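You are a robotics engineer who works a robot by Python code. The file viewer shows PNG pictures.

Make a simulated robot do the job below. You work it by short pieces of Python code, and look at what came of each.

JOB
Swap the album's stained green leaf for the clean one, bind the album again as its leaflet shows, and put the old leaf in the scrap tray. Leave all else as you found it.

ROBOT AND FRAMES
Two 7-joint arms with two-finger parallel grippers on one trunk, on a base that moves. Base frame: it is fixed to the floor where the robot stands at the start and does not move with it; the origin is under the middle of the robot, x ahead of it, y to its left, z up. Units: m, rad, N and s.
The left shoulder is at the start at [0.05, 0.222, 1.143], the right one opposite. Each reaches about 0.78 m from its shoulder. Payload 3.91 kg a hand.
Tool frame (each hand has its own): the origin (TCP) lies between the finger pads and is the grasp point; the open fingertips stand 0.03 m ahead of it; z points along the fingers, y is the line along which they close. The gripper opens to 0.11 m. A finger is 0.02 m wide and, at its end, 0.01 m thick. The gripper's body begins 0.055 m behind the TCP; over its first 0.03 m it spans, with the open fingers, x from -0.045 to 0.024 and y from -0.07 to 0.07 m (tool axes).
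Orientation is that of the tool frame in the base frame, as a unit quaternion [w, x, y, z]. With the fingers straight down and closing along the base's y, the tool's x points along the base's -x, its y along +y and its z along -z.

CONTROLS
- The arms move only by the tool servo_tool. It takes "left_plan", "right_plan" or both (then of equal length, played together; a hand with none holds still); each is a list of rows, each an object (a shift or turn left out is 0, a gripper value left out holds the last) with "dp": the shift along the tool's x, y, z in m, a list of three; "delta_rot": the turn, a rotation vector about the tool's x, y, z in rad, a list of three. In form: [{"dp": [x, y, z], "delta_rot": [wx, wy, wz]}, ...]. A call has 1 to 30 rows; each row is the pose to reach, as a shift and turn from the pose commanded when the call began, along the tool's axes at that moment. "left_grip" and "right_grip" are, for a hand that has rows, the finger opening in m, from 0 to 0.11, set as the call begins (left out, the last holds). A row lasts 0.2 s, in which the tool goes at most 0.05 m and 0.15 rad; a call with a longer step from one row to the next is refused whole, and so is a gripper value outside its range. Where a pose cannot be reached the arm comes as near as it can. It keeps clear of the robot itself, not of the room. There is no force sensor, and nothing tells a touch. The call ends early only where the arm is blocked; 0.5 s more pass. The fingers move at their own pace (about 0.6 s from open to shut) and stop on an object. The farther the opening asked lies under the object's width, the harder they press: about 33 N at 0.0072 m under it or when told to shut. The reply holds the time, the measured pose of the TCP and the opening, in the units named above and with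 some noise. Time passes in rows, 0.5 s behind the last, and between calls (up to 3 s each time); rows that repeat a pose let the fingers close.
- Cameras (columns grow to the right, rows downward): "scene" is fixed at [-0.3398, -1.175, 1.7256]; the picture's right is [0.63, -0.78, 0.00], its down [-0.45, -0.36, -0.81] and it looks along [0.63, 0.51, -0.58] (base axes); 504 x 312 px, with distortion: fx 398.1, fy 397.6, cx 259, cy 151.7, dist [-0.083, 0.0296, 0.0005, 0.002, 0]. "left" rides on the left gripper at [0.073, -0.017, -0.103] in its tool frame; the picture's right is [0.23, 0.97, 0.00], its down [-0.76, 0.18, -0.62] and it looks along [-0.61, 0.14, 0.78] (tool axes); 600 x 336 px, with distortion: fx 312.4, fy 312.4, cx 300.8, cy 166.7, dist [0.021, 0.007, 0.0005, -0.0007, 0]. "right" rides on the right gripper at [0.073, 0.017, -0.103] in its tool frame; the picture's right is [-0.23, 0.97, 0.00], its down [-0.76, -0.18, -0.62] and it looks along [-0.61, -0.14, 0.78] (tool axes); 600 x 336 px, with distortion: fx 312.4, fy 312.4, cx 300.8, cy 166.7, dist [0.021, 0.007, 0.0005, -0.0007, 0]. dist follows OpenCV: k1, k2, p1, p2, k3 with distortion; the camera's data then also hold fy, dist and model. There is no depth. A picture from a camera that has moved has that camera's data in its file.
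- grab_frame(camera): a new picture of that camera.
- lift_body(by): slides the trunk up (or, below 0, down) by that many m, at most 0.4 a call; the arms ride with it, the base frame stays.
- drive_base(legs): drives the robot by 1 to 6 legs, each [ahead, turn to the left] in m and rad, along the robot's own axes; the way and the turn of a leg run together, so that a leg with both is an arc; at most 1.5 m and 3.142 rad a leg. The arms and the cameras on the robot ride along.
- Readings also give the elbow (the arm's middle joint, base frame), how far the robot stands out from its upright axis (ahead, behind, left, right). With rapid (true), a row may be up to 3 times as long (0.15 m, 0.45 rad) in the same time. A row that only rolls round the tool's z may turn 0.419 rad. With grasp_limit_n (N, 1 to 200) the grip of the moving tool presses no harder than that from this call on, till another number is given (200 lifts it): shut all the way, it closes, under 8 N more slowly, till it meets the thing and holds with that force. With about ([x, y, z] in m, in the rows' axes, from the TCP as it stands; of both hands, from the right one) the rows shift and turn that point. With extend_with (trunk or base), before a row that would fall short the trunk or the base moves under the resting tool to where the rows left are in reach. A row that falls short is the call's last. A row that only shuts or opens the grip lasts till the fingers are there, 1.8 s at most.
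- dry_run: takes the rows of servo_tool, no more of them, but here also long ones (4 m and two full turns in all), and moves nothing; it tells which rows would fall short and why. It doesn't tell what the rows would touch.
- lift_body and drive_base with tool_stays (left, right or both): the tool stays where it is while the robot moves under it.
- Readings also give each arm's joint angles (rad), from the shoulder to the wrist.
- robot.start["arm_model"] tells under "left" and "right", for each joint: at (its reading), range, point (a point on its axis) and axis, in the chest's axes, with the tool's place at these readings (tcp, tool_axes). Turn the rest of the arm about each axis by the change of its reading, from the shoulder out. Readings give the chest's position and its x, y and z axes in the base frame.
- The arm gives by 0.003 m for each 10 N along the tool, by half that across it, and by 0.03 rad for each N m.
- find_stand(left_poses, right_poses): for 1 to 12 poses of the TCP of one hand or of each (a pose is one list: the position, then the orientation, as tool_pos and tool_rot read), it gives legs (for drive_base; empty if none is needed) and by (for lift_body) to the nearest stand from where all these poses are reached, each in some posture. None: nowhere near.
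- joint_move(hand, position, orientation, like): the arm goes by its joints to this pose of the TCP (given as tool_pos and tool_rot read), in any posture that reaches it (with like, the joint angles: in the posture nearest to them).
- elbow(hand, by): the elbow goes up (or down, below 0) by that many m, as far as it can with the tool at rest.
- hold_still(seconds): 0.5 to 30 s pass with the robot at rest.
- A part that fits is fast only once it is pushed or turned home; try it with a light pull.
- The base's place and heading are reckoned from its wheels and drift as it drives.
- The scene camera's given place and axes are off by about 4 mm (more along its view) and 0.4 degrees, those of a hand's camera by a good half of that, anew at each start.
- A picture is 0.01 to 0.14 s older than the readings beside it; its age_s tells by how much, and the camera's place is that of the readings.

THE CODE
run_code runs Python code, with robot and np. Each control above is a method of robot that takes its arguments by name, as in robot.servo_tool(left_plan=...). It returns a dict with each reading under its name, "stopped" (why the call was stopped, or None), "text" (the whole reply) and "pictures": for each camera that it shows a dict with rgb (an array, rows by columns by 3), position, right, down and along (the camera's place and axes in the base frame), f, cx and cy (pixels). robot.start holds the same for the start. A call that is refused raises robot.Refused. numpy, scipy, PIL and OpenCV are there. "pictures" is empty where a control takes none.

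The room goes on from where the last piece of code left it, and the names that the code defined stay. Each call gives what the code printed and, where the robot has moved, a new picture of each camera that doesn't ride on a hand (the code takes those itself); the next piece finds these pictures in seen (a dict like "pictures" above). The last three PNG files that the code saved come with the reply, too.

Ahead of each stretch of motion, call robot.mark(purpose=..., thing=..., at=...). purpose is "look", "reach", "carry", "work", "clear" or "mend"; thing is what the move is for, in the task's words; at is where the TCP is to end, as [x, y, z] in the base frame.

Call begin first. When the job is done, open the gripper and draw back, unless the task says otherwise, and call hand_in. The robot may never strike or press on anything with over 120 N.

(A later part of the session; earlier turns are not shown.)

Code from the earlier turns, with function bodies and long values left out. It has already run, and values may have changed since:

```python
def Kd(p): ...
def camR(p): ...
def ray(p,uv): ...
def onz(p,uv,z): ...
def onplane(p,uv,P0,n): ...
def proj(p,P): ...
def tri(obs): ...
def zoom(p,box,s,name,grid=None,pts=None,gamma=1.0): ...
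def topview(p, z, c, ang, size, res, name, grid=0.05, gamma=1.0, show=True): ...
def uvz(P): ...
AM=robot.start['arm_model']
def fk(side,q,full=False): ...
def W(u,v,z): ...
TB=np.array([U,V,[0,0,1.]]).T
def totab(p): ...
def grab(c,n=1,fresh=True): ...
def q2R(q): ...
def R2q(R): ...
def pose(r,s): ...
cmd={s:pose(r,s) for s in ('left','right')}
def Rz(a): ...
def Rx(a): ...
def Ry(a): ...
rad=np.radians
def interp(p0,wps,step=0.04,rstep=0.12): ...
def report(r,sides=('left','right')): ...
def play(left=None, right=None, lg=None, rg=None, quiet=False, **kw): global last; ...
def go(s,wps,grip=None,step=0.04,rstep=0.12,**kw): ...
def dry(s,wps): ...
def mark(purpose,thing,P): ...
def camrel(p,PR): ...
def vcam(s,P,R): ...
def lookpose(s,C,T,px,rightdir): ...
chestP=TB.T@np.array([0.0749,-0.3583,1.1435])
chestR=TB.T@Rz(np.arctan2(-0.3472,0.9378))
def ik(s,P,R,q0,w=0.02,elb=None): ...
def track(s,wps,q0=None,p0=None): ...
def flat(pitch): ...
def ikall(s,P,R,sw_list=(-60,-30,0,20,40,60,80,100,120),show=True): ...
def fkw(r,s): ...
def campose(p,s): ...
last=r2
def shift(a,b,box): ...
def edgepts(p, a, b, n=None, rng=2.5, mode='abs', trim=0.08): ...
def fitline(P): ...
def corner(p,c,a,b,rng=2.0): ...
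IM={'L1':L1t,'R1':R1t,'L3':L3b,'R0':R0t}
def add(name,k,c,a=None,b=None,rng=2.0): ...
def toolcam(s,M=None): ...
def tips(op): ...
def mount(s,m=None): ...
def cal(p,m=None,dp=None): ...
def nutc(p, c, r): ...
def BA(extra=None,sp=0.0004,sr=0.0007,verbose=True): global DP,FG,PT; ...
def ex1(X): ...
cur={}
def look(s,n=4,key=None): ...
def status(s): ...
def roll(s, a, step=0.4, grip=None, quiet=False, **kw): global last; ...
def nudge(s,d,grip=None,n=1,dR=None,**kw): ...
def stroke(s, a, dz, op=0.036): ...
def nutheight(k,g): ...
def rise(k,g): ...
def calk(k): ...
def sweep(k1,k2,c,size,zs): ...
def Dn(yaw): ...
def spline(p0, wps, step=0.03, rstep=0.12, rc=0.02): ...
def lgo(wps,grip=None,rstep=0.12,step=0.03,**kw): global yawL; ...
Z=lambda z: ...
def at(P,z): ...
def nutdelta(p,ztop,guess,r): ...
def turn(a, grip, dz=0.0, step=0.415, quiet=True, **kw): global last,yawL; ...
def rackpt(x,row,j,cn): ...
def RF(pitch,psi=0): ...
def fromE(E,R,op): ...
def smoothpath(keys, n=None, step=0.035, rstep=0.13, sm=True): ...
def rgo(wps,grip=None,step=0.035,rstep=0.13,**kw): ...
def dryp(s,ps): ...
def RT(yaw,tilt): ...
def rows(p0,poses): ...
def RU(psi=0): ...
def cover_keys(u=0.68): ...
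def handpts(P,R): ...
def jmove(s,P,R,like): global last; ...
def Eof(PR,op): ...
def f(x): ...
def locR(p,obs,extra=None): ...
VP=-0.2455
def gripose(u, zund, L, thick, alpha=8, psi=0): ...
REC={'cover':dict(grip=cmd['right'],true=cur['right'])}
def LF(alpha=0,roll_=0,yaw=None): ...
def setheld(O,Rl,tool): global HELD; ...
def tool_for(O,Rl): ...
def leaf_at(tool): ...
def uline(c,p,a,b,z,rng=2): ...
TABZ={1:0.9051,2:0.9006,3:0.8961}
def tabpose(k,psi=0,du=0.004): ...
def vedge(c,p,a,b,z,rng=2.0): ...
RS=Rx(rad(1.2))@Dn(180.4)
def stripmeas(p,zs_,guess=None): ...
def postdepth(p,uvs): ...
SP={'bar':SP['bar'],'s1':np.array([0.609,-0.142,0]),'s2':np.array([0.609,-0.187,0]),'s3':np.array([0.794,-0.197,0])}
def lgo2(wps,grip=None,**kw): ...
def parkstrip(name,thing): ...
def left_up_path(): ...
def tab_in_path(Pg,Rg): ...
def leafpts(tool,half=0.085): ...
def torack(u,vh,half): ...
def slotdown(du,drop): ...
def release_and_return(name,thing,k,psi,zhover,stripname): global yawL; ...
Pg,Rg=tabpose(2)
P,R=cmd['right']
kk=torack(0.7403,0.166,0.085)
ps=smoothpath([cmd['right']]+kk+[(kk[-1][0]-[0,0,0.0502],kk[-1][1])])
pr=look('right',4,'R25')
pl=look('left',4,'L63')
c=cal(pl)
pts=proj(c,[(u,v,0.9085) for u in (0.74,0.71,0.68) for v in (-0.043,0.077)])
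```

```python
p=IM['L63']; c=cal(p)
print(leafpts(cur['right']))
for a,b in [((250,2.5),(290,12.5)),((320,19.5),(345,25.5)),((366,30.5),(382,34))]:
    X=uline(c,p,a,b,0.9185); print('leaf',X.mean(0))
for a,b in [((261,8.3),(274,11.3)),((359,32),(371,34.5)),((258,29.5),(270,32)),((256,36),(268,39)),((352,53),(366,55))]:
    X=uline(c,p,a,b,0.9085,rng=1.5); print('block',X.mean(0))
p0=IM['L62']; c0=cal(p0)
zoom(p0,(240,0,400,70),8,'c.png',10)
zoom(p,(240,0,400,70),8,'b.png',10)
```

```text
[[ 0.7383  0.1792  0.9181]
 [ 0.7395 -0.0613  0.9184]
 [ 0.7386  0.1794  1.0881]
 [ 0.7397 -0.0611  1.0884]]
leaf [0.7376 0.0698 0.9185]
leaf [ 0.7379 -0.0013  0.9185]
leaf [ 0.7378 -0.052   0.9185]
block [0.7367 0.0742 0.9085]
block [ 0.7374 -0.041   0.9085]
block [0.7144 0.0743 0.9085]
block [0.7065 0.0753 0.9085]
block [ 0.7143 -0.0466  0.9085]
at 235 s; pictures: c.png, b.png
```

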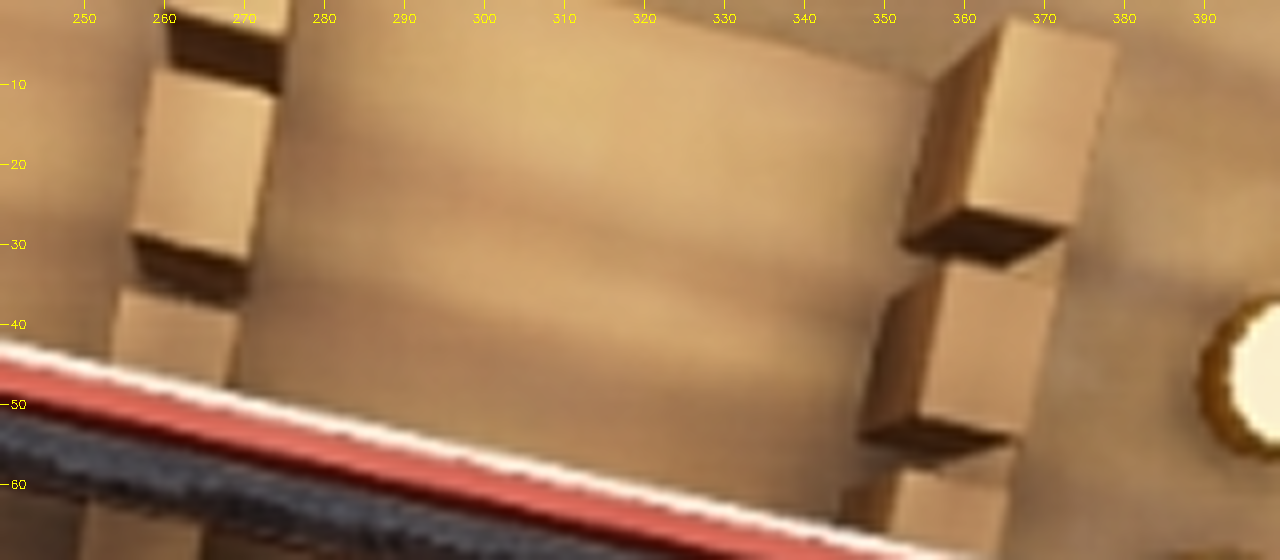

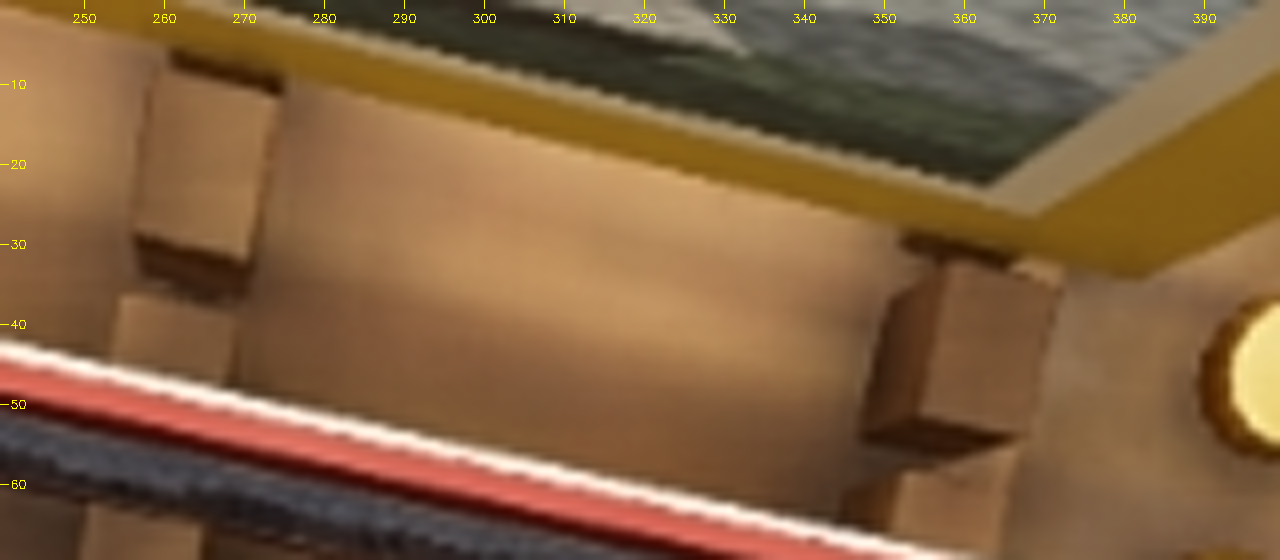

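```python
slotdown(0.0009,0.0497)
pr=look('right',4,'R26'); status('right'); pl=look('left',4,'L64')
print(leafpts(cur['right']))
zoom(pl,(200,0,500,120),4,'c.png',20); zoom(pr,(0,0,600,336),2,'a.png',40)
print(shift(IM['R25'],IM['R26'],(270,0,320,90)))
```

```text
right t 236.7 P [ 0.7397 -0.0935  1.008 ] err mm [-1.1 -0.3  0.1] rot err deg [-0.   -0.   -0.09] open 0.0025 q [ 1.01 -0.06 -0.92  0.9  -0.94  0.81 -1.44] stopped None
[ 0.5249 -0.4745  0.9959]
right true [ 0.7406 -0.0943  1.0068] true-cmd mm [-0.3 -1.1 -1.1] deg [-0.13  0.05 -0.03] true-reading [ 0.8 -0.8 -1.2]
[[ 0.7408  0.1786  0.8691]
 [ 0.7418 -0.0619  0.8696]
 [ 0.741   0.179   1.0391]
 [ 0.7419 -0.0615  1.0396]]
(array([-0.3326,  0.6744], dtype=float32), 0.5536421237963844)
at 237 s; pictures: scene, c.png, a.png
```

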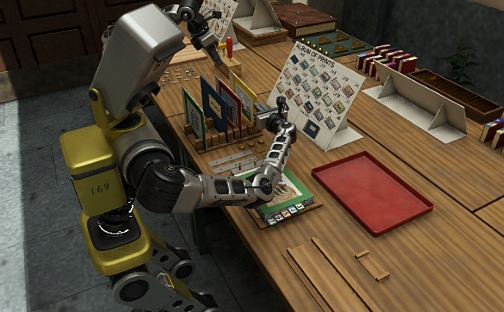

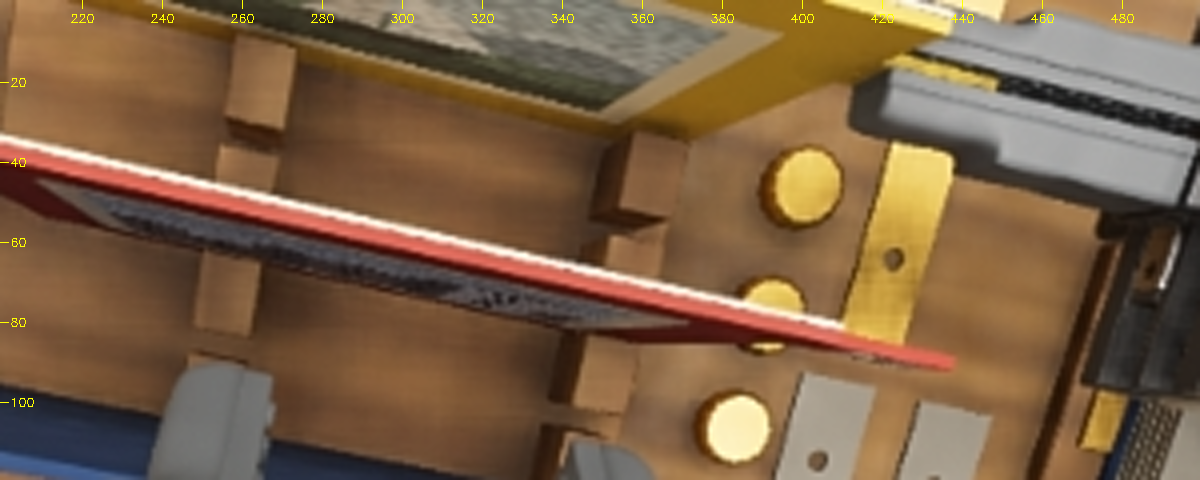

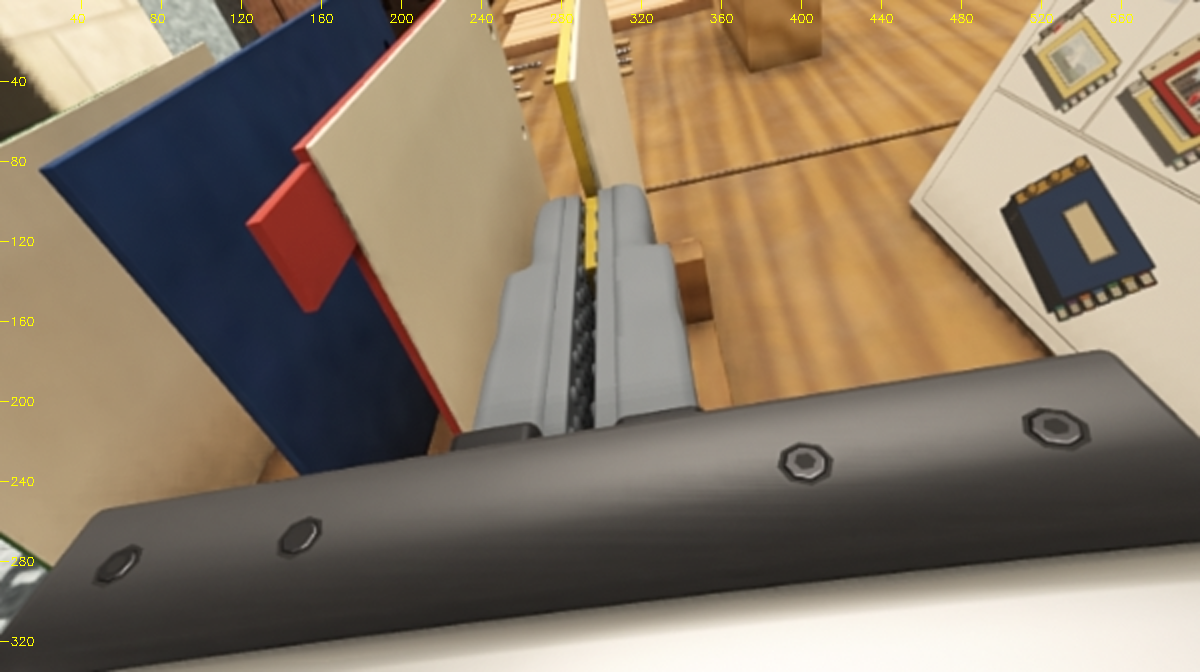

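```python
ps_=grab('scene',6); IM['S_tray']=ps_
zoom(ps_,(290,135,450,250),7,'a.png',10)
print({k:v for k,v in last.items() if k not in('pictures','text')})
```

```text
{'stopped': None, 'time': 236.7, 'left_tool_pos': [0.5939, -0.2115, 1.1811], 'left_tool_rot': [0.042, 0.957, -0.196, 0.211], 'left_opening': 0.0339, 'left_joint angles': [2.428, 1.15, -1.881, 1.848, -1.372, 1.59, 0.628], 'left_elbow': [0.3792, 0.0488, 1.2439], 'right_tool_pos': [0.6444, -0.3751, 1.008], 'right_tool_rot': [-0.391, 0.589, 0.391, 0.589], 'right_opening': 0.0025, 'right_joint angles': [1.012, -0.056, -0.923, 0.904, -0.939, 0.806, -1.438], 'right_elbow': [0.2978, -0.6419, 0.9959], "right joints allow a turn about the tool's z of": [5.061, -1.571], 'trunk travel left (down, up)': [-0.385, 0.097], 'robot x, y, heading': [0.0706, -0.3646, -0.354], 'stands out': [0.594, 0.293, 0.553, 0.293], 'chest position': [0.0754, -0.358, 1.1424], 'chest axes': [[0.9379, -0.347, -0.0001], [0.347, 0.9379, -0.0001], [0.0001, 0.0001, 1.0]]}
at 237 s; pictures: a.png
```

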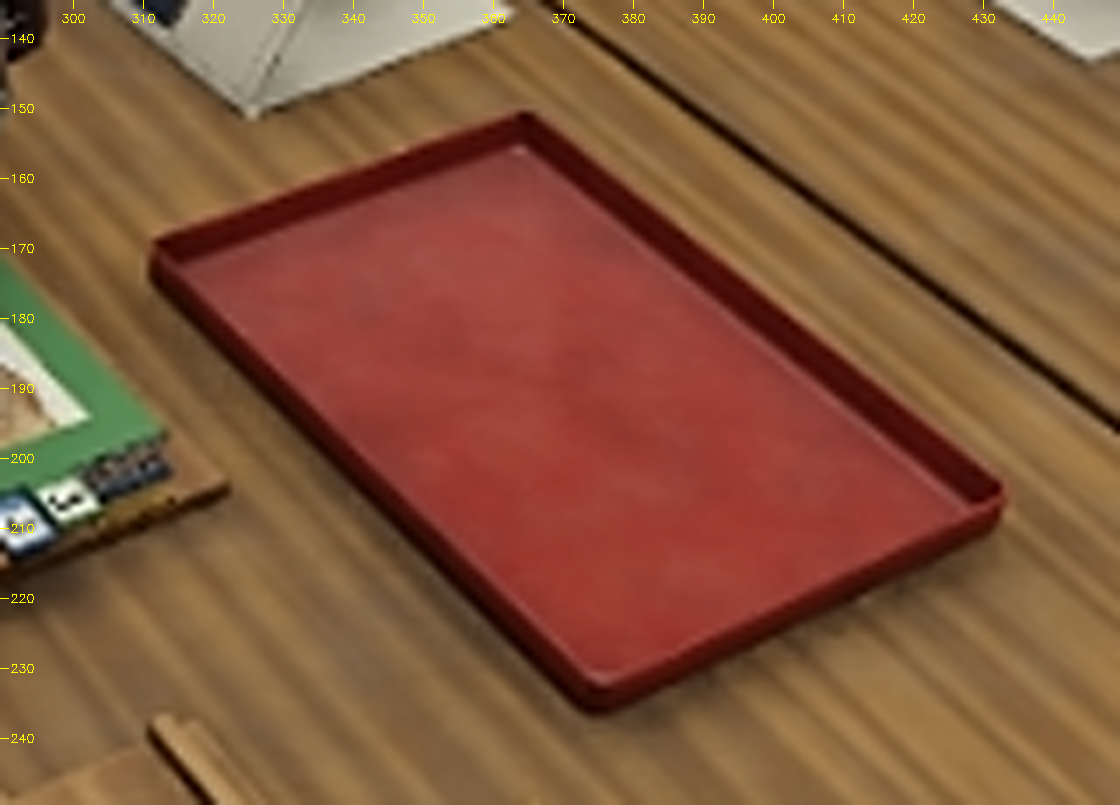

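```python
p=ps_
for nm,uv,z in [('near-right bottom',(374.5,236.8),0.861),('near-right rim',(374.5,232.3),0.881),('near-left bottom',(310.8,174.5),0.861),('near-left rim',(310.8,169.2),0.881),('far-left rim',(364.5,150),0.881),('far-left floor',(364,155),0.864),('far-right rim',(433.5,204.5),0.881),('far-right bottom',(433,209),0.861),('board corner',(322.3,203.7),0.872)]:
    print(nm,onz(p,uv,z))
print(chestP,chestR)
print(TB.T@np.array(last['chest position']))
for psi in (0,-20,-30,-45):
  for yaw in (0,-8):
    G=tabpose(3,psi); H0=HELD
    setheld((0.6335,-0.258,0.8984),LF(8),G)
    T=tool_for((0.905+0.12*np.sin(rad(-yaw)),-0.41,0.872),LF(18,0,rad(yaw)))
    print(psi,yaw); ikall('right',*T,sw_list=(40,80))
    HELD=H0
```

```text
near-right bottom [ 0.8111 -0.6823  0.861 ]
near-right rim [ 0.8073 -0.6814  0.881 ]
near-left bottom [ 0.8109 -0.3559  0.861 ]
near-left rim [ 0.8119 -0.3517  0.881 ]
far-left rim [ 1.0511 -0.3508  0.881 ]
far-left floor [ 1.0465 -0.3574  0.864 ]
far-right rim [ 1.0483 -0.6818  0.881 ]
far-right bottom [ 1.0521 -0.683   0.861 ]
board corner [ 0.752  -0.5045  0.872 ]
[ 0.2089 -0.3006  1.1435] [[ 0.9989 -0.0468  0.    ]
 [ 0.0468  0.9989  0.    ]
 [ 0.      0.      1.    ]]
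[ 0.2093 -0.3001  1.1424]
0 0
pose [ 0.9356 -0.6571  0.9531] wrist dist 0.75
0 -8
pose [ 0.9176 -0.659   0.9531] wrist dist 0.712
-20 0
pose [ 0.9253 -0.6587  0.9536] wrist dist 0.68
-20 -8
pose [ 0.9072 -0.6591  0.9536] wrist dist 0.64
-30 0
pose [ 0.9206 -0.6581  0.9535] wrist dist 0.645
-30 -8
pose [ 0.9026 -0.6578  0.9535] wrist dist 0.604
-45 0
pose [ 0.9144 -0.6555  0.9526] wrist dist 0.594
-45 -8
pose [ 0.8968 -0.6544  0.9526] wrist dist 0.555
  sw 40 [ 0.83  0.66 -0.31  0.8 ] [array([-1.23,  0.87,  0.03])] elbow [ 0.47 -0.69  1.  ]
  sw 80 [ 1.07  0.86 -1.12  0.8 ] [array([-0.39,  0.67, -0.24]), array([ 2.75, -0.67,  2.9 ])] elbow [ 0.47 -0.73  1.05]
at 237 s; pictures: none, as the robot has not moved
```

```python
release_and_return('yellow','yellow leaf',3,0,0.9325,'third spacer strip')
pl=look('left',4,'L65'); status('left'); pr=look('right',4,'R27')
stripmeas(pl,0.898)
zoom(pl,(100,0,500,230),3,'a.png',20); zoom(REC['yellow']['relR'],(0,0,600,336),2,'b.png',40); zoom(pr,(0,0,600,336),2,'c.png',40)
```

```text
[0.14, 0.16, 0.18, 0.22, 0.25, 0.29, 0.33, 0.35, 0.35, 0.35, 0.35, 0.35, 0.35, 0.33, 0.32, 0.31, 0.3, 0.3, 0.31, 0.3, 0.3, 0.3, 0.3, 0.3, 0.3]
left t 243.1 P [ 0.6449 -0.2597  0.9322] err mm [-3.1 -0.5 -0.3] rot err deg [ 0.13 -0.19  0.11] open 0.0339 q [ 1.88  0.2  -2.04  1.59 -1.26  1.2   1.21] stopped None
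right t 243.1 P [ 0.6668 -0.5557  0.9439] err mm [ 0.7 -0.5  0.5] rot err deg [-0.02 -0.03 -0.1 ] open 0.0875 q [ 0.72  1.1  -0.93  1.31 -0.41  1.38 -0.2 ] stopped None
[ 0.5328 -0.0214  1.2252] [ 0.3873 -0.7728  1.038 ]
left true [ 0.6461 -0.2581  0.9323] true-cmd mm [-1.9  1.1 -0.2] deg [ 0.11 -0.25  0.12] true-reading [1.2 1.6 0.1]
strip edges rel. fingertip centre mm [ 14.49 -13.6 ] centre 0.44 width 28.09
at 243 s; pictures: scene, a.png, b.png, c.png
```

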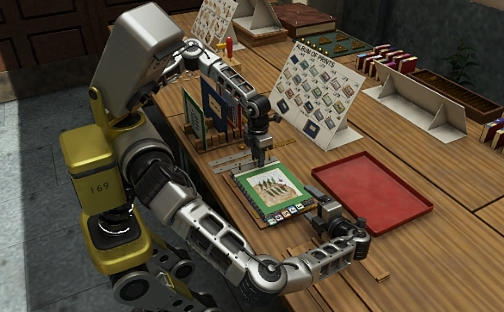

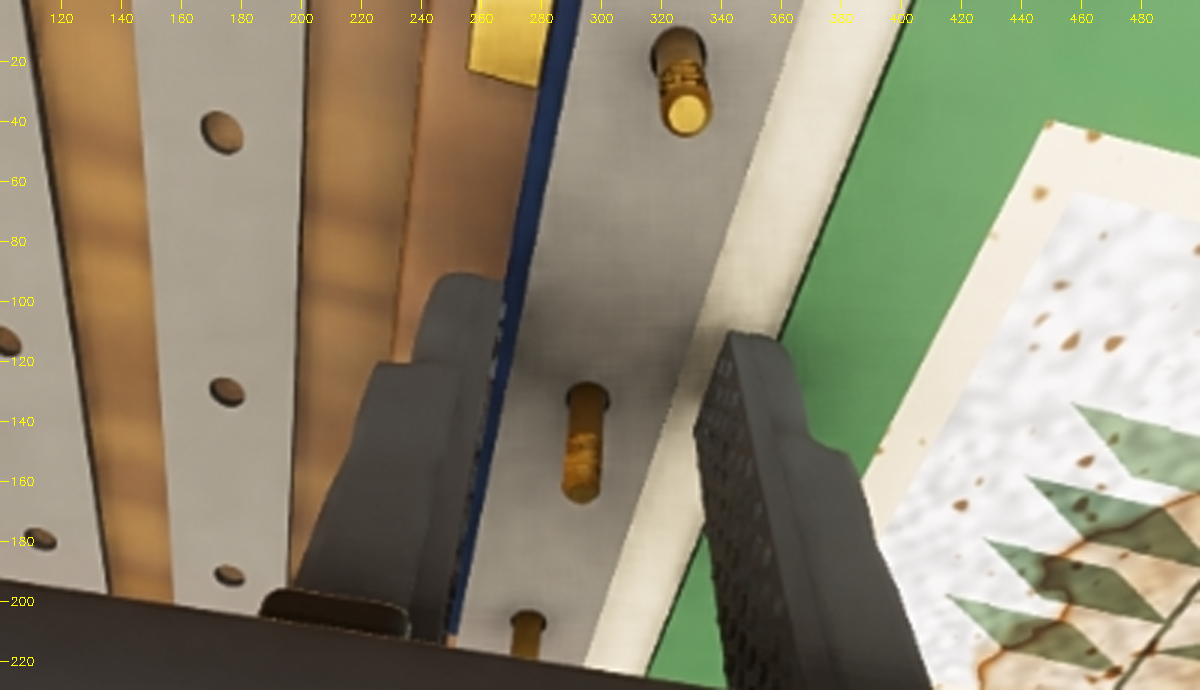

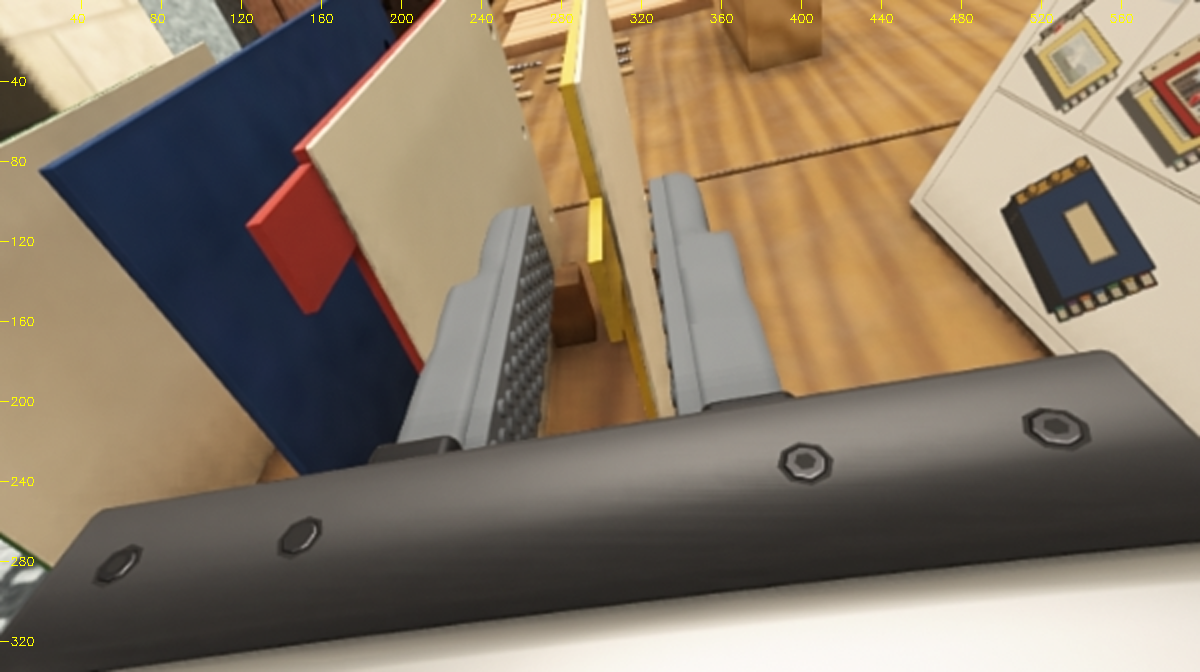

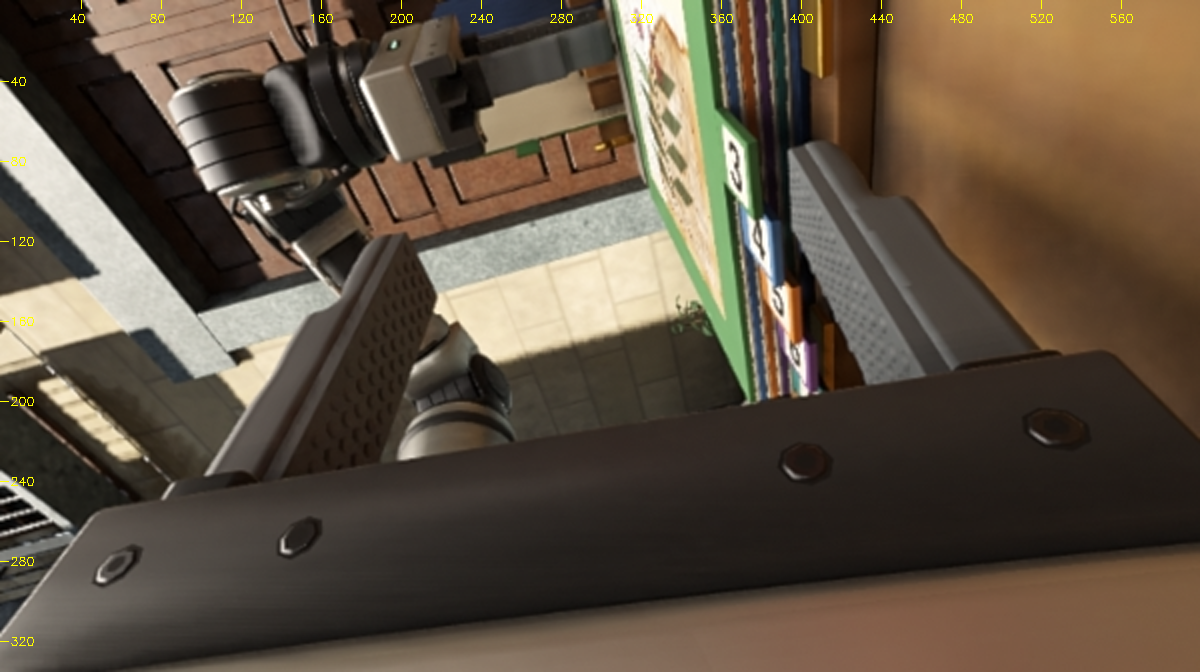

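```python
P=cmd['left'][0]+[0.0005,0.0003,0]
go('left',[(at(P,0.9242),RS)],step=0.0045)
pa=look('left',4,'L66'); status('left')
play(left=[cmd['left']],lg=0.0)
pb=look('left',4,'L67'); status('left')
zoom(pa,(100,0,500,230),3,'a.png',20); zoom(pb,(100,0,500,230),3,'b.png',20)
```

```text
left t 243.9 P [ 0.6476 -0.2587  0.9262] err mm [-0.9  0.2  2. ] rot err deg [-0.14 -0.02  0.23] open 0.0338 q [ 1.87  0.2  -2.05  1.58 -1.27  1.19  1.21] stopped None
left true [ 0.6471 -0.2583  0.926 ] true-cmd mm [-1.4  0.6  1.8] deg [ 0.04 -0.11  0.08] true-reading [-0.5  0.5 -0.2]
left t 244.4 P [ 0.6471 -0.26    0.9253] err mm [-1.4 -1.1  1.1] rot err deg [-0.12 -0.13  0.11] open 0.0269 q [ 1.87  0.2  -2.05  1.58 -1.27  1.18  1.21] stopped None
left true [ 0.6478 -0.2586  0.9248] true-cmd mm [-0.7  0.3  0.6] deg [-0.2  -0.24  0.08] true-reading [ 0.6  1.4 -0.5]
at 244 s; pictures: scene, a.png, b.png
```

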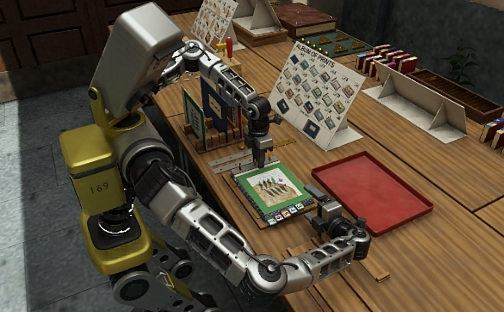

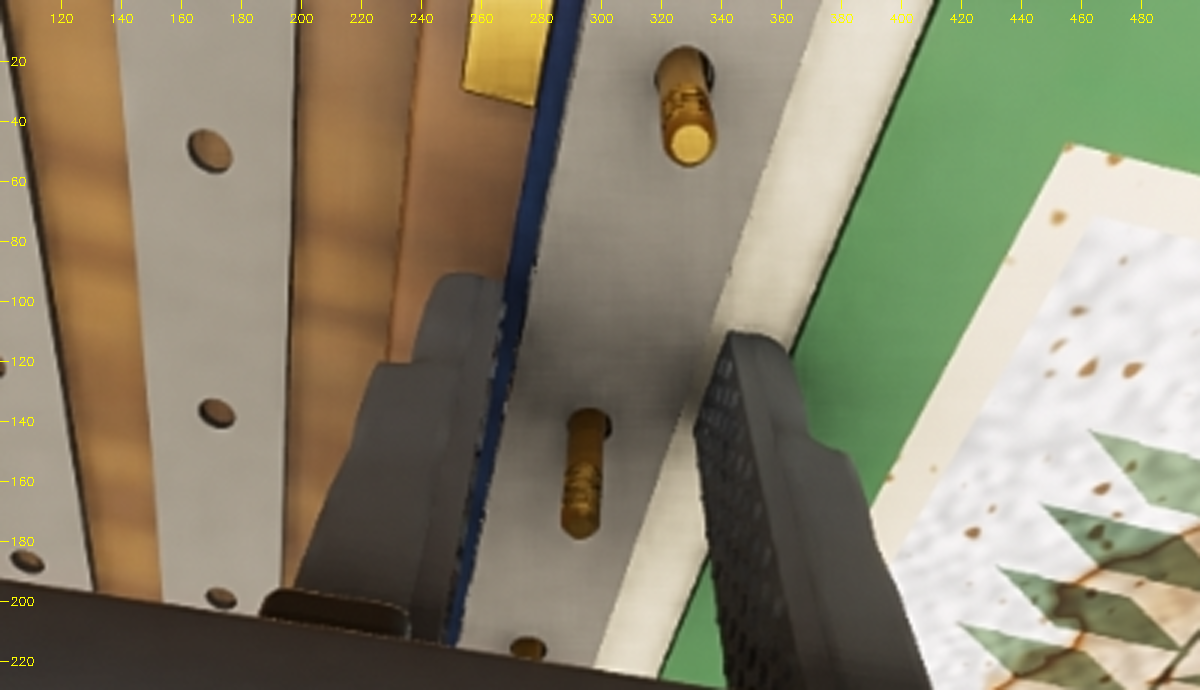

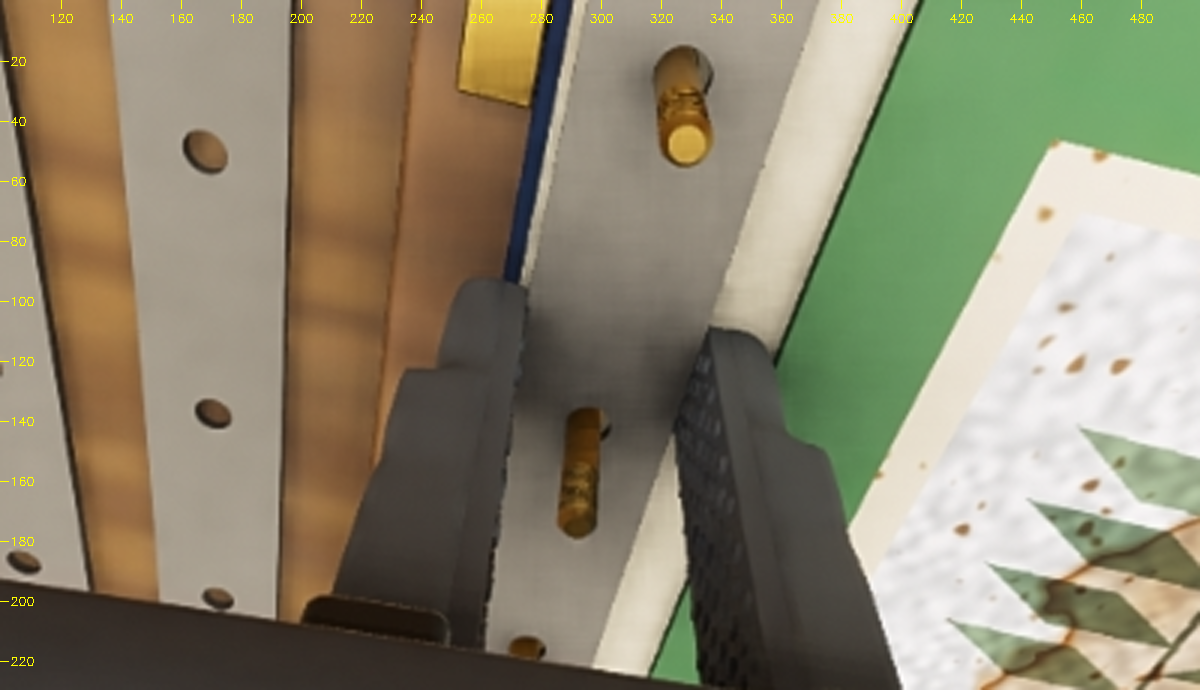

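```python
P=cmd['left'][0]+[0.0004,0.0007,0]
mark('carry','third spacer strip',at(SP['s3'],0.8898))
go('left',[(at(P,0.936),RS,0.006),(at(P,0.964),RS,0.012)])
pb=look('left',4,'L68'); status('left')
zoom(pb,(100,0,500,230),3,'b.png',20)
S=SP['s3']; dryp('left',smoothpath([cmd['left'],(at(P*0.3+S*0.7,0.962),RS),(at(S,0.925),RS),(at(S,0.8898),RS)]))
```

```text
left t 245.9 P [ 0.649  -0.2589  0.9651] err mm [ 0.1 -0.7  1.1] rot err deg [-0.01 -0.1   0.  ] open 0.0269 q [ 1.93  0.22 -2.    1.58 -1.22  1.26  1.19] stopped None
left true [ 0.6479 -0.2574  0.9635] true-cmd mm [-1.   0.8 -0.5] deg [-0.01 -0.15  0.05] true-reading [-1.2  1.5 -1.6]
8 every row is in reach
at 246 s; pictures: scene, b.png
```

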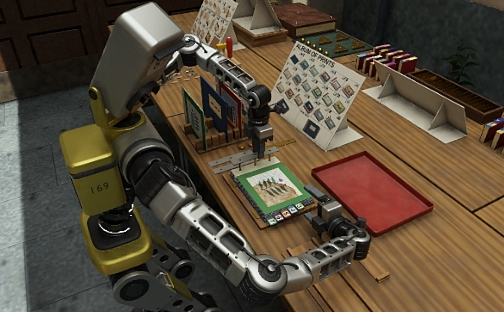

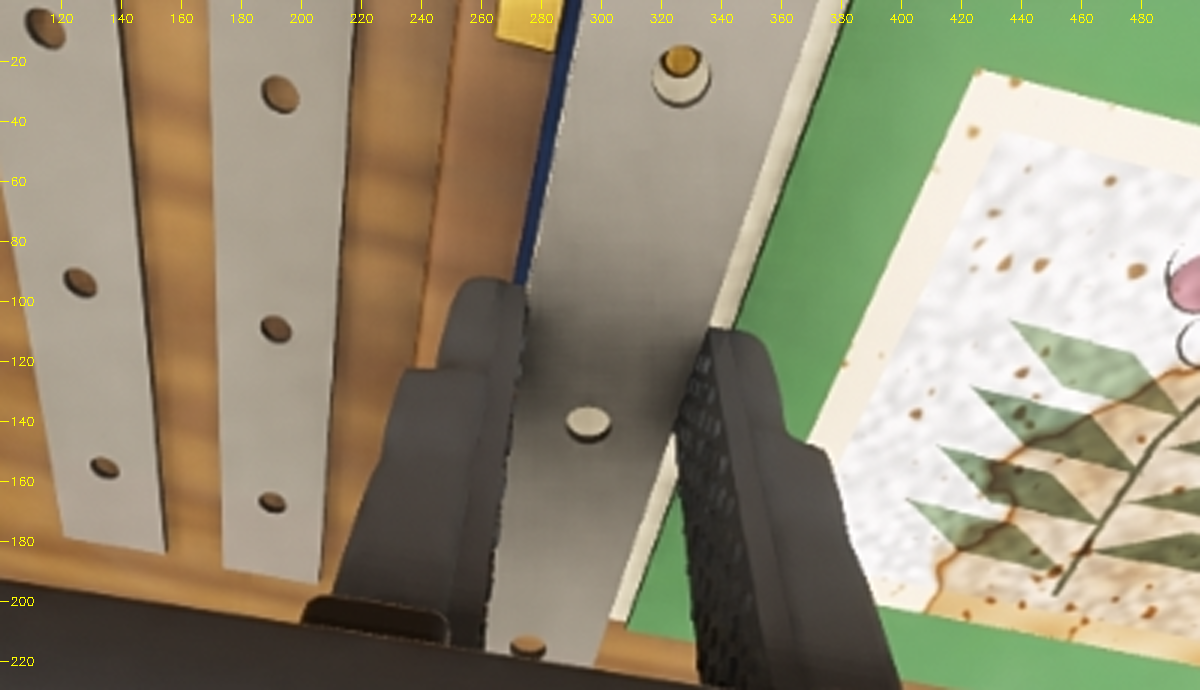

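```python
parkstrip('s3','third spacer strip')
```

```text
left t 248.5 P [ 0.7941 -0.198   0.8908] err mm [ 0.1 -1.   1. ] rot err deg [-0.01 -0.1  -0.13] open 0.0269 q [ 1.6   0.05 -2.01  0.72 -1.23  1.32  0.58] stopped None
left true [ 0.7939 -0.1965  0.8914] true-cmd mm [-0.1  0.5  1.6] deg [-0.02 -0.12  0.1 ] true-reading [-0.1  1.4  0.6]
at 249 s; pictures: scene, a.png
```

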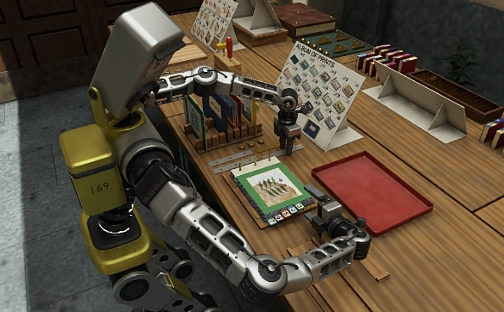

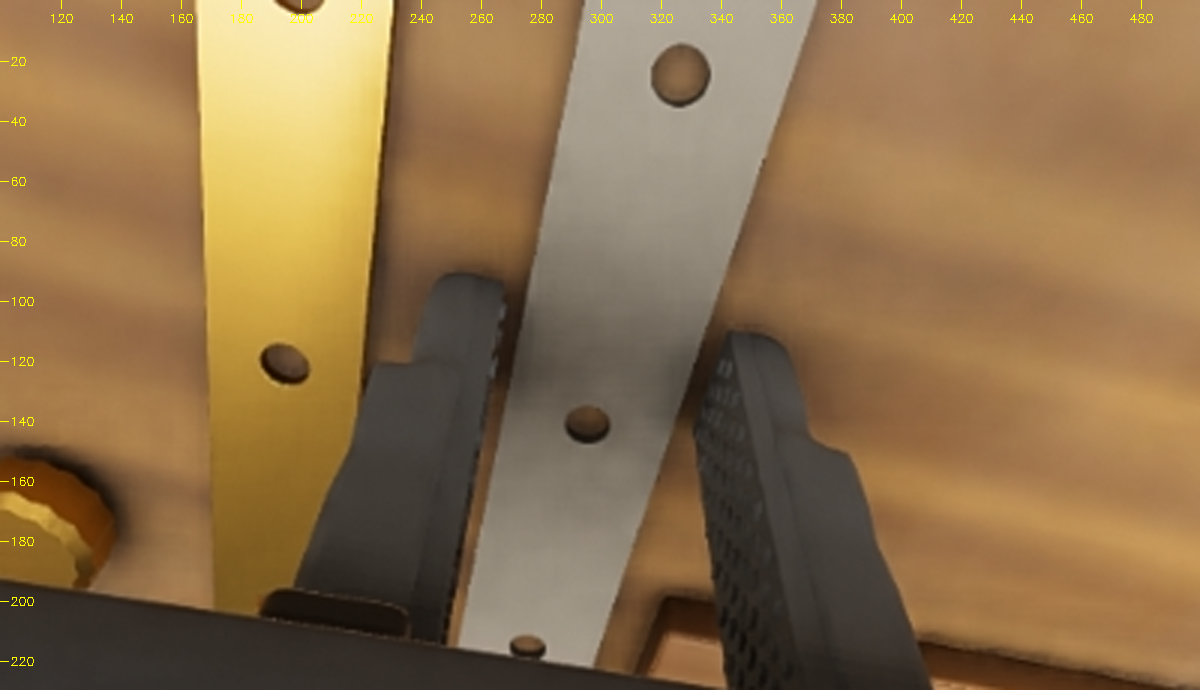

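```python
Pg,Rg=tabpose(3)
PSI=-60
def swing(t):
    psi=PSI*t; al=8+6*min(1,t*1.6+0.25)
    return gripose(0.663+0.002*t,TABZ[3],0.2435+0.01*abs(np.sin(rad(psi))),0.0027,al,psi)
sw=[swing(t) for t in np.linspace(0,1,10)]
G=sw[-1]; print(G)
H0=HELD
O14=np.array([0.6335,VP-0.014*np.cos(rad(14)),0.8961+0.014*np.sin(rad(14))]); print('VP',VP,O14)
setheld(O14,LF(14),G)
def traypose(al,yaw,dz=0):
    Rl=LF(al,0,rad(yaw)); S=np.array([0.9215,-0.51,0.866+dz])+Rz(rad(yaw))@np.array([0,0.13,0])
    return tool_for(S-Rl[:,1]*0.014,Rl)
T=traypose(20,-5); print(T[0]); print(leafpts(T)); print(handpts(*T).round(3))
up=tool_for(O14+[0,0,0.05],LF(11))
keys=[G,up,traypose(12,-5,0.06),T]
ps=tab_in_path(Pg,Rg)+sw+smoothpath(keys); dryp('right',ps)
ikall('right',*G,sw_list=(40,60,80)); ikall('right',*T,sw_list=(40,60,80)); print(handpts(*G).round(3))
```

```text
(array([ 0.6411, -0.5044,  0.962 ]), array([[ 0.5066,  0.0019,  0.8622],
       [-0.8363, -0.2419,  0.4919],
       [ 0.2095, -0.9703, -0.121 ]]))
VP -0.2455 [ 0.6335 -0.2591  0.8995]
[ 0.9166 -0.6306  0.9586]
[[ 0.8482 -0.3731  0.866 ]
 [ 0.8285 -0.5982  0.9483]
 [ 1.0175 -0.3879  0.866 ]
 [ 0.9978 -0.613   0.9483]]
[[ 0.85  -0.59   1.02 ]
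 [ 0.823 -0.602  1.026]
 [ 0.846 -0.638  0.889]
 [ 0.818 -0.649  0.894]
 [ 0.879 -0.649  1.041]
 [ 0.852 -0.661  1.046]
 [ 0.875 -0.697  0.909]
 [ 0.848 -0.708  0.915]
 [ 0.94  -0.603  0.97 ]
 [ 0.939 -0.617  0.931]
 [ 0.949 -0.62   0.976]
 [ 0.947 -0.635  0.937]
 [ 0.868 -0.769  0.968]
 [ 0.869 -0.752  1.015]]
29 every row is in reach
pose [ 0.6411 -0.5044  0.962 ] wrist dist 0.273
  sw 40 [-0.32  0.54  0.13  2.31] [array([-2.18,  0.52,  1.01]), array([ 0.96, -0.52, -2.13])] elbow [ 0.21 -0.68  0.9 ]
  sw 60 [-0.35  0.85 -0.01  2.31] [array([ 0.53, -0.29, -1.52]), array([-2.61,  0.29,  1.62])] elbow [ 0.23 -0.75  0.95]
  sw 80 [-0.28  1.17 -0.22  2.31] [array([-0.5 , -0.29, -0.32]), array([2.64, 0.29, 2.82])] elbow [ 0.27 -0.79  1.02]
pose [ 0.9166 -0.6306  0.9586] wrist dist 0.533
  sw 40 [ 0.74  0.62 -0.32  1.01] [array([-1.45,  0.54,  0.23]), array([ 1.69, -0.54, -2.91])] elbow [ 0.46 -0.68  0.98]
  sw 60 [ 0.85  0.76 -0.69  1.01] [array([-1.03,  0.38,  0.1 ])] elbow [ 0.46 -0.71  1.01]
  sw 80 [ 1.04  0.86 -1.14  1.01] [array([-0.33,  0.27, -0.32]), array([ 2.81, -0.27,  2.82])] elbow [ 0.46 -0.73  1.05]
[[ 0.571 -0.477  1.027]
 [ 0.545 -0.492  1.031]
 [ 0.571 -0.511  0.891]
 [ 0.545 -0.525  0.895]
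 [ 0.606 -0.535  1.042]
 [ 0.58  -0.549  1.045]
 [ 0.606 -0.568  0.906]
 [ 0.58  -0.583  0.909]
 [ 0.662 -0.476  0.977]
 [ 0.662 -0.486  0.936]
 [ 0.672 -0.493  0.981]
 [ 0.672 -0.503  0.94 ]
 [ 0.606 -0.647  0.956]
 [ 0.605 -0.635  1.005]]
at 249 s; pictures: scene
```

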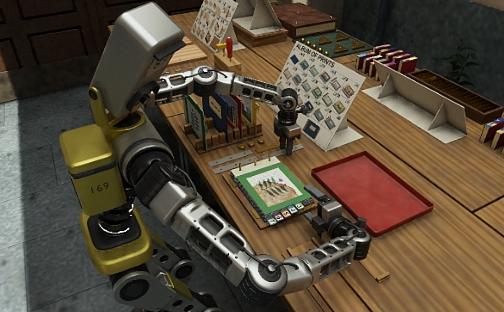

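```python
for PSI,yw in ((-40,-9),(-45,-8),(-50,-6)):
    G=swing(1.0); setheld(O14,LF(14),G); T=traypose(20,yw)
    print('=====',PSI,yw, leafpts(T)[:,0].round(3))
    ikall('right',*G,sw_list=(60,80)); ikall('right',*T,sw_list=(60,80))
print(AM['right']['range'])
```

```text
===== -40 -9 [0.858 0.823 1.026 0.99 ]
pose [ 0.6478 -0.5099  0.9634] wrist dist 0.324
  sw 60 [-0.22  0.89  0.08  2.11] [array([-1.34,  0.58,  0.52]), array([ 1.8 , -0.58, -2.62])] elbow [ 0.26 -0.75  0.96]
  sw 80 [-0.21  1.19 -0.11  2.11] [array([-0.89,  0.3 ,  0.21]), array([ 2.25, -0.3 , -2.94])] elbow [ 0.28 -0.8   1.03]
pose [ 0.914  -0.6364  0.9606] wrist dist 0.569
  sw 60 [ 1.06  0.7  -0.79  0.63] [array([-0.86,  0.85, -0.09])] elbow [ 0.49 -0.69  1.04]
  sw 80 [ 1.18  0.76 -1.2   0.63] [array([-0.45,  0.78, -0.21]), array([ 2.7 , -0.78,  2.94])] elbow [ 0.49 -0.7   1.06]
===== -45 -8 [0.855 0.824 1.024 0.992]
pose [ 0.6459 -0.5088  0.9632] wrist dist 0.309
  sw 60 [-0.27  0.88  0.09  2.17] [array([-1.51,  0.48,  0.65]), array([ 1.63, -0.48, -2.49])] elbow [ 0.25 -0.75  0.96]
  sw 80 [-0.27  1.18 -0.09  2.17] [array([-1.11,  0.18,  0.4 ]), array([ 2.03, -0.18, -2.74])] elbow [ 0.27 -0.79  1.03]
pose [ 0.9144 -0.6352  0.9602] wrist dist 0.559
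  sw 60 [ 0.99  0.73 -0.75  0.76] [array([-0.89,  0.72, -0.04])] elbow [ 0.48 -0.7   1.03]
  sw 80 [ 1.14  0.8  -1.18  0.76] [array([-0.44,  0.64, -0.2 ]), array([ 2.7 , -0.64,  2.94])] elbow [ 0.48 -0.71  1.06]
===== -50 -6 [0.851 0.827 1.02  0.996]
pose [ 0.6441 -0.5075  0.9628] wrist dist 0.295
  sw 60 [-0.31  0.86  0.07  2.22] [array([-1.74,  0.39,  0.84]), array([ 1.4 , -0.39, -2.3 ])] elbow [ 0.24 -0.75  0.95]
  sw 80 [-0.3   1.17 -0.1   2.22] [array([-1.99,  0.08,  1.24]), array([ 1.15, -0.08, -1.9 ])] elbow [ 0.27 -0.79  1.03]
pose [ 0.9172 -0.6339  0.9598] wrist dist 0.554
  sw 60 [ 0.96  0.74 -0.74  0.81] [array([-0.9 ,  0.64, -0.03])] elbow [ 0.47 -0.7   1.02]
  sw 80 [ 1.11  0.82 -1.17  0.81] [array([-0.41,  0.55, -0.23]), array([ 2.73, -0.55,  2.91])] elbow [ 0.48 -0.71  1.05]
[[-1.15192, 2.96706], [-0.40143, 2.56563], [-2.56563, 2.56563], [0.03491, 2.51327], [-2.86234, 2.86234], [-2.00713, 2.00713], [-3.00197, 3.00197]]
at 249 s; pictures: none, as the robot has not moved
```

```python
PSI=-45
psL=left_up_path(); psR=tab_in_path(Pg,Rg)
mark('reach','stained green leaf',Pg)
r=play(left=psL,right=psR); yawL=180
pr=look('right',4,'R28'); status('right'); pl=look('left',4,'L69')
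zoom(pr,(300,30,520,230),4,'a.png',20); zoom(IM['R22'],(300,30,520,230),4,'b.png',20); zoom(pl,(0,0,600,336),2,'c.png',40)
```

```text
left t 252.5 P [0.6274 0.0366 1.1822] err mm [-2.6 -3.4  2.2] rot err deg [-0.09  0.12 -0.17] open 0.0339 q [ 2.46  1.15 -1.93  1.86 -1.36  1.57  0.63] stopped None
right t 252.5 P [ 0.667  -0.5145  0.9366] err mm [0.8 0.7 1.7] rot err deg [-0.03  0.05 -0.03] open 0.0875 q [ 0.71  1.06 -0.94  1.4  -0.44  1.26 -0.18] stopped None
right true [ 0.6664 -0.5153  0.9382] true-cmd mm [ 0.3 -0.   3.3] deg [-0.06  0.14 -0.03] true-reading [-0.5 -0.8  1.6]
at 253 s; pictures: scene, a.png, b.png, c.png
```

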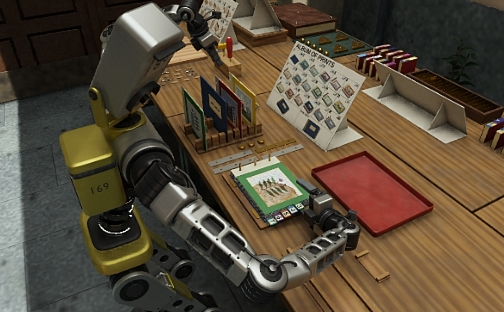

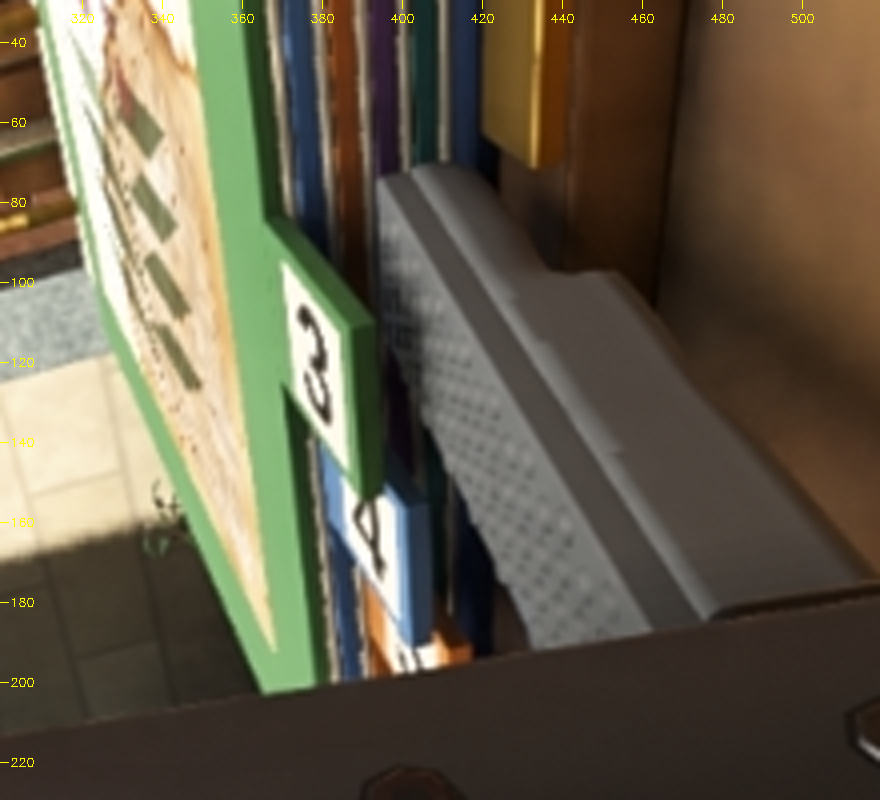

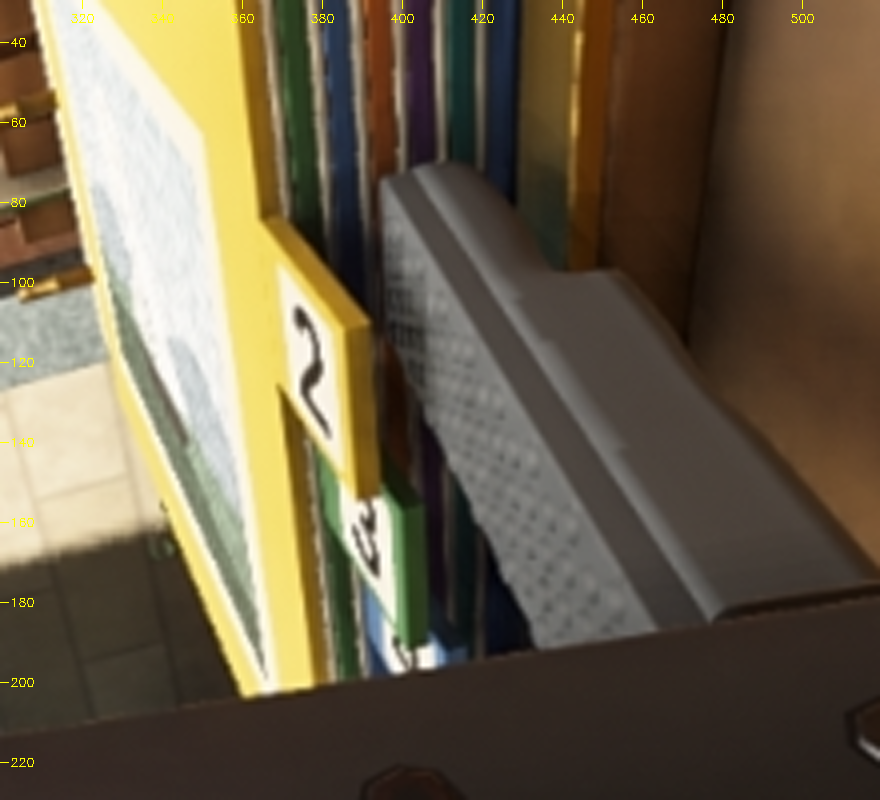

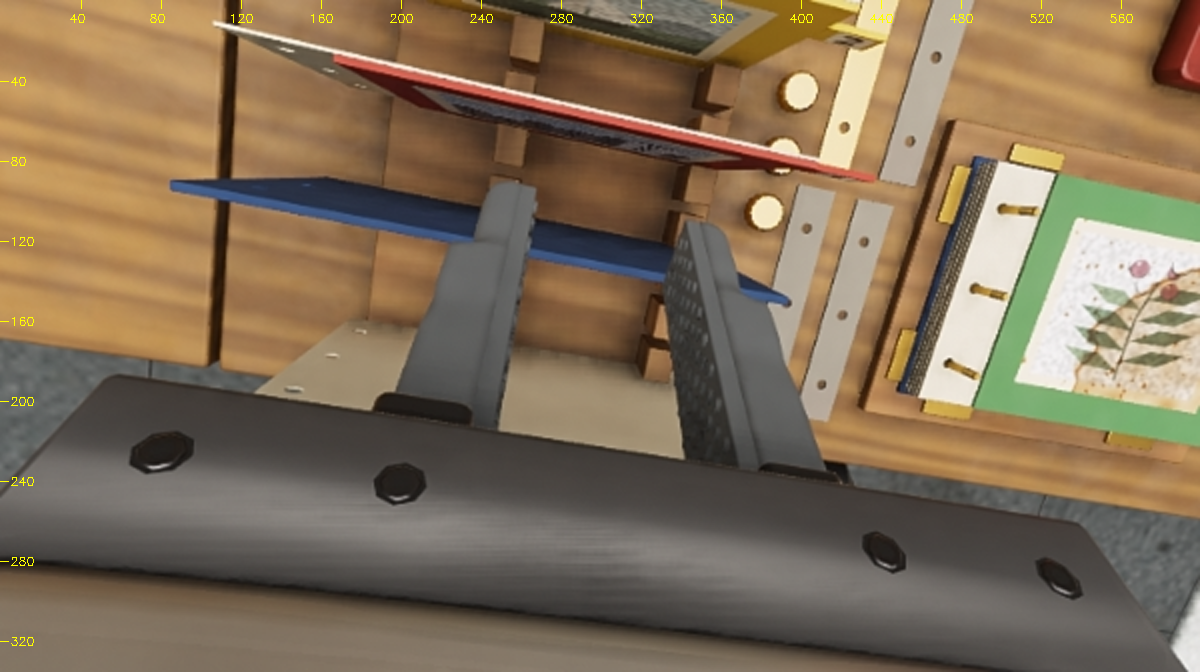

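```python
def swing(t):
    psi=PSI*t; al=9+3*min(1,t*1.6)
    return gripose(0.663+0.002*t,TABZ[3],0.2435+0.01*abs(np.sin(rad(psi))),0.0027,al,psi)
sw=[swing(0)]+[swing(t) for t in (0,0.1,0.26,0.43,0.6,0.76,0.9,1.0)]
mark('reach','stained green leaf',sw[-1][0])
r=play(right=sw,rg=0.012); print(TB.T@np.array(r['right_elbow']))
pr=look('right',4,'R29'); status('right'); pl=look('left',4,'L70')
zoom(pr,(150,0,450,230),4,'a.png',20); zoom(pl,(440,50,600,250),5,'c.png',20)
```

```text
right t 254.8 P [ 0.6446 -0.5104  0.9522] err mm [-1.3  0.6 -1.7] rot err deg [-0.24  0.01 -0.13] open 0.0115 q [-0.17  1.32 -0.3   2.14  0.37  0.13 -1.02] stopped None
[ 0.2889 -0.8049  1.0609]
right true [ 0.6456 -0.5092  0.953 ] true-cmd mm [-0.2  1.8 -0.9] deg [-0.22 -0.06  0.04] true-reading [1.  1.3 0.8]
at 255 s; pictures: scene, a.png, c.png
```

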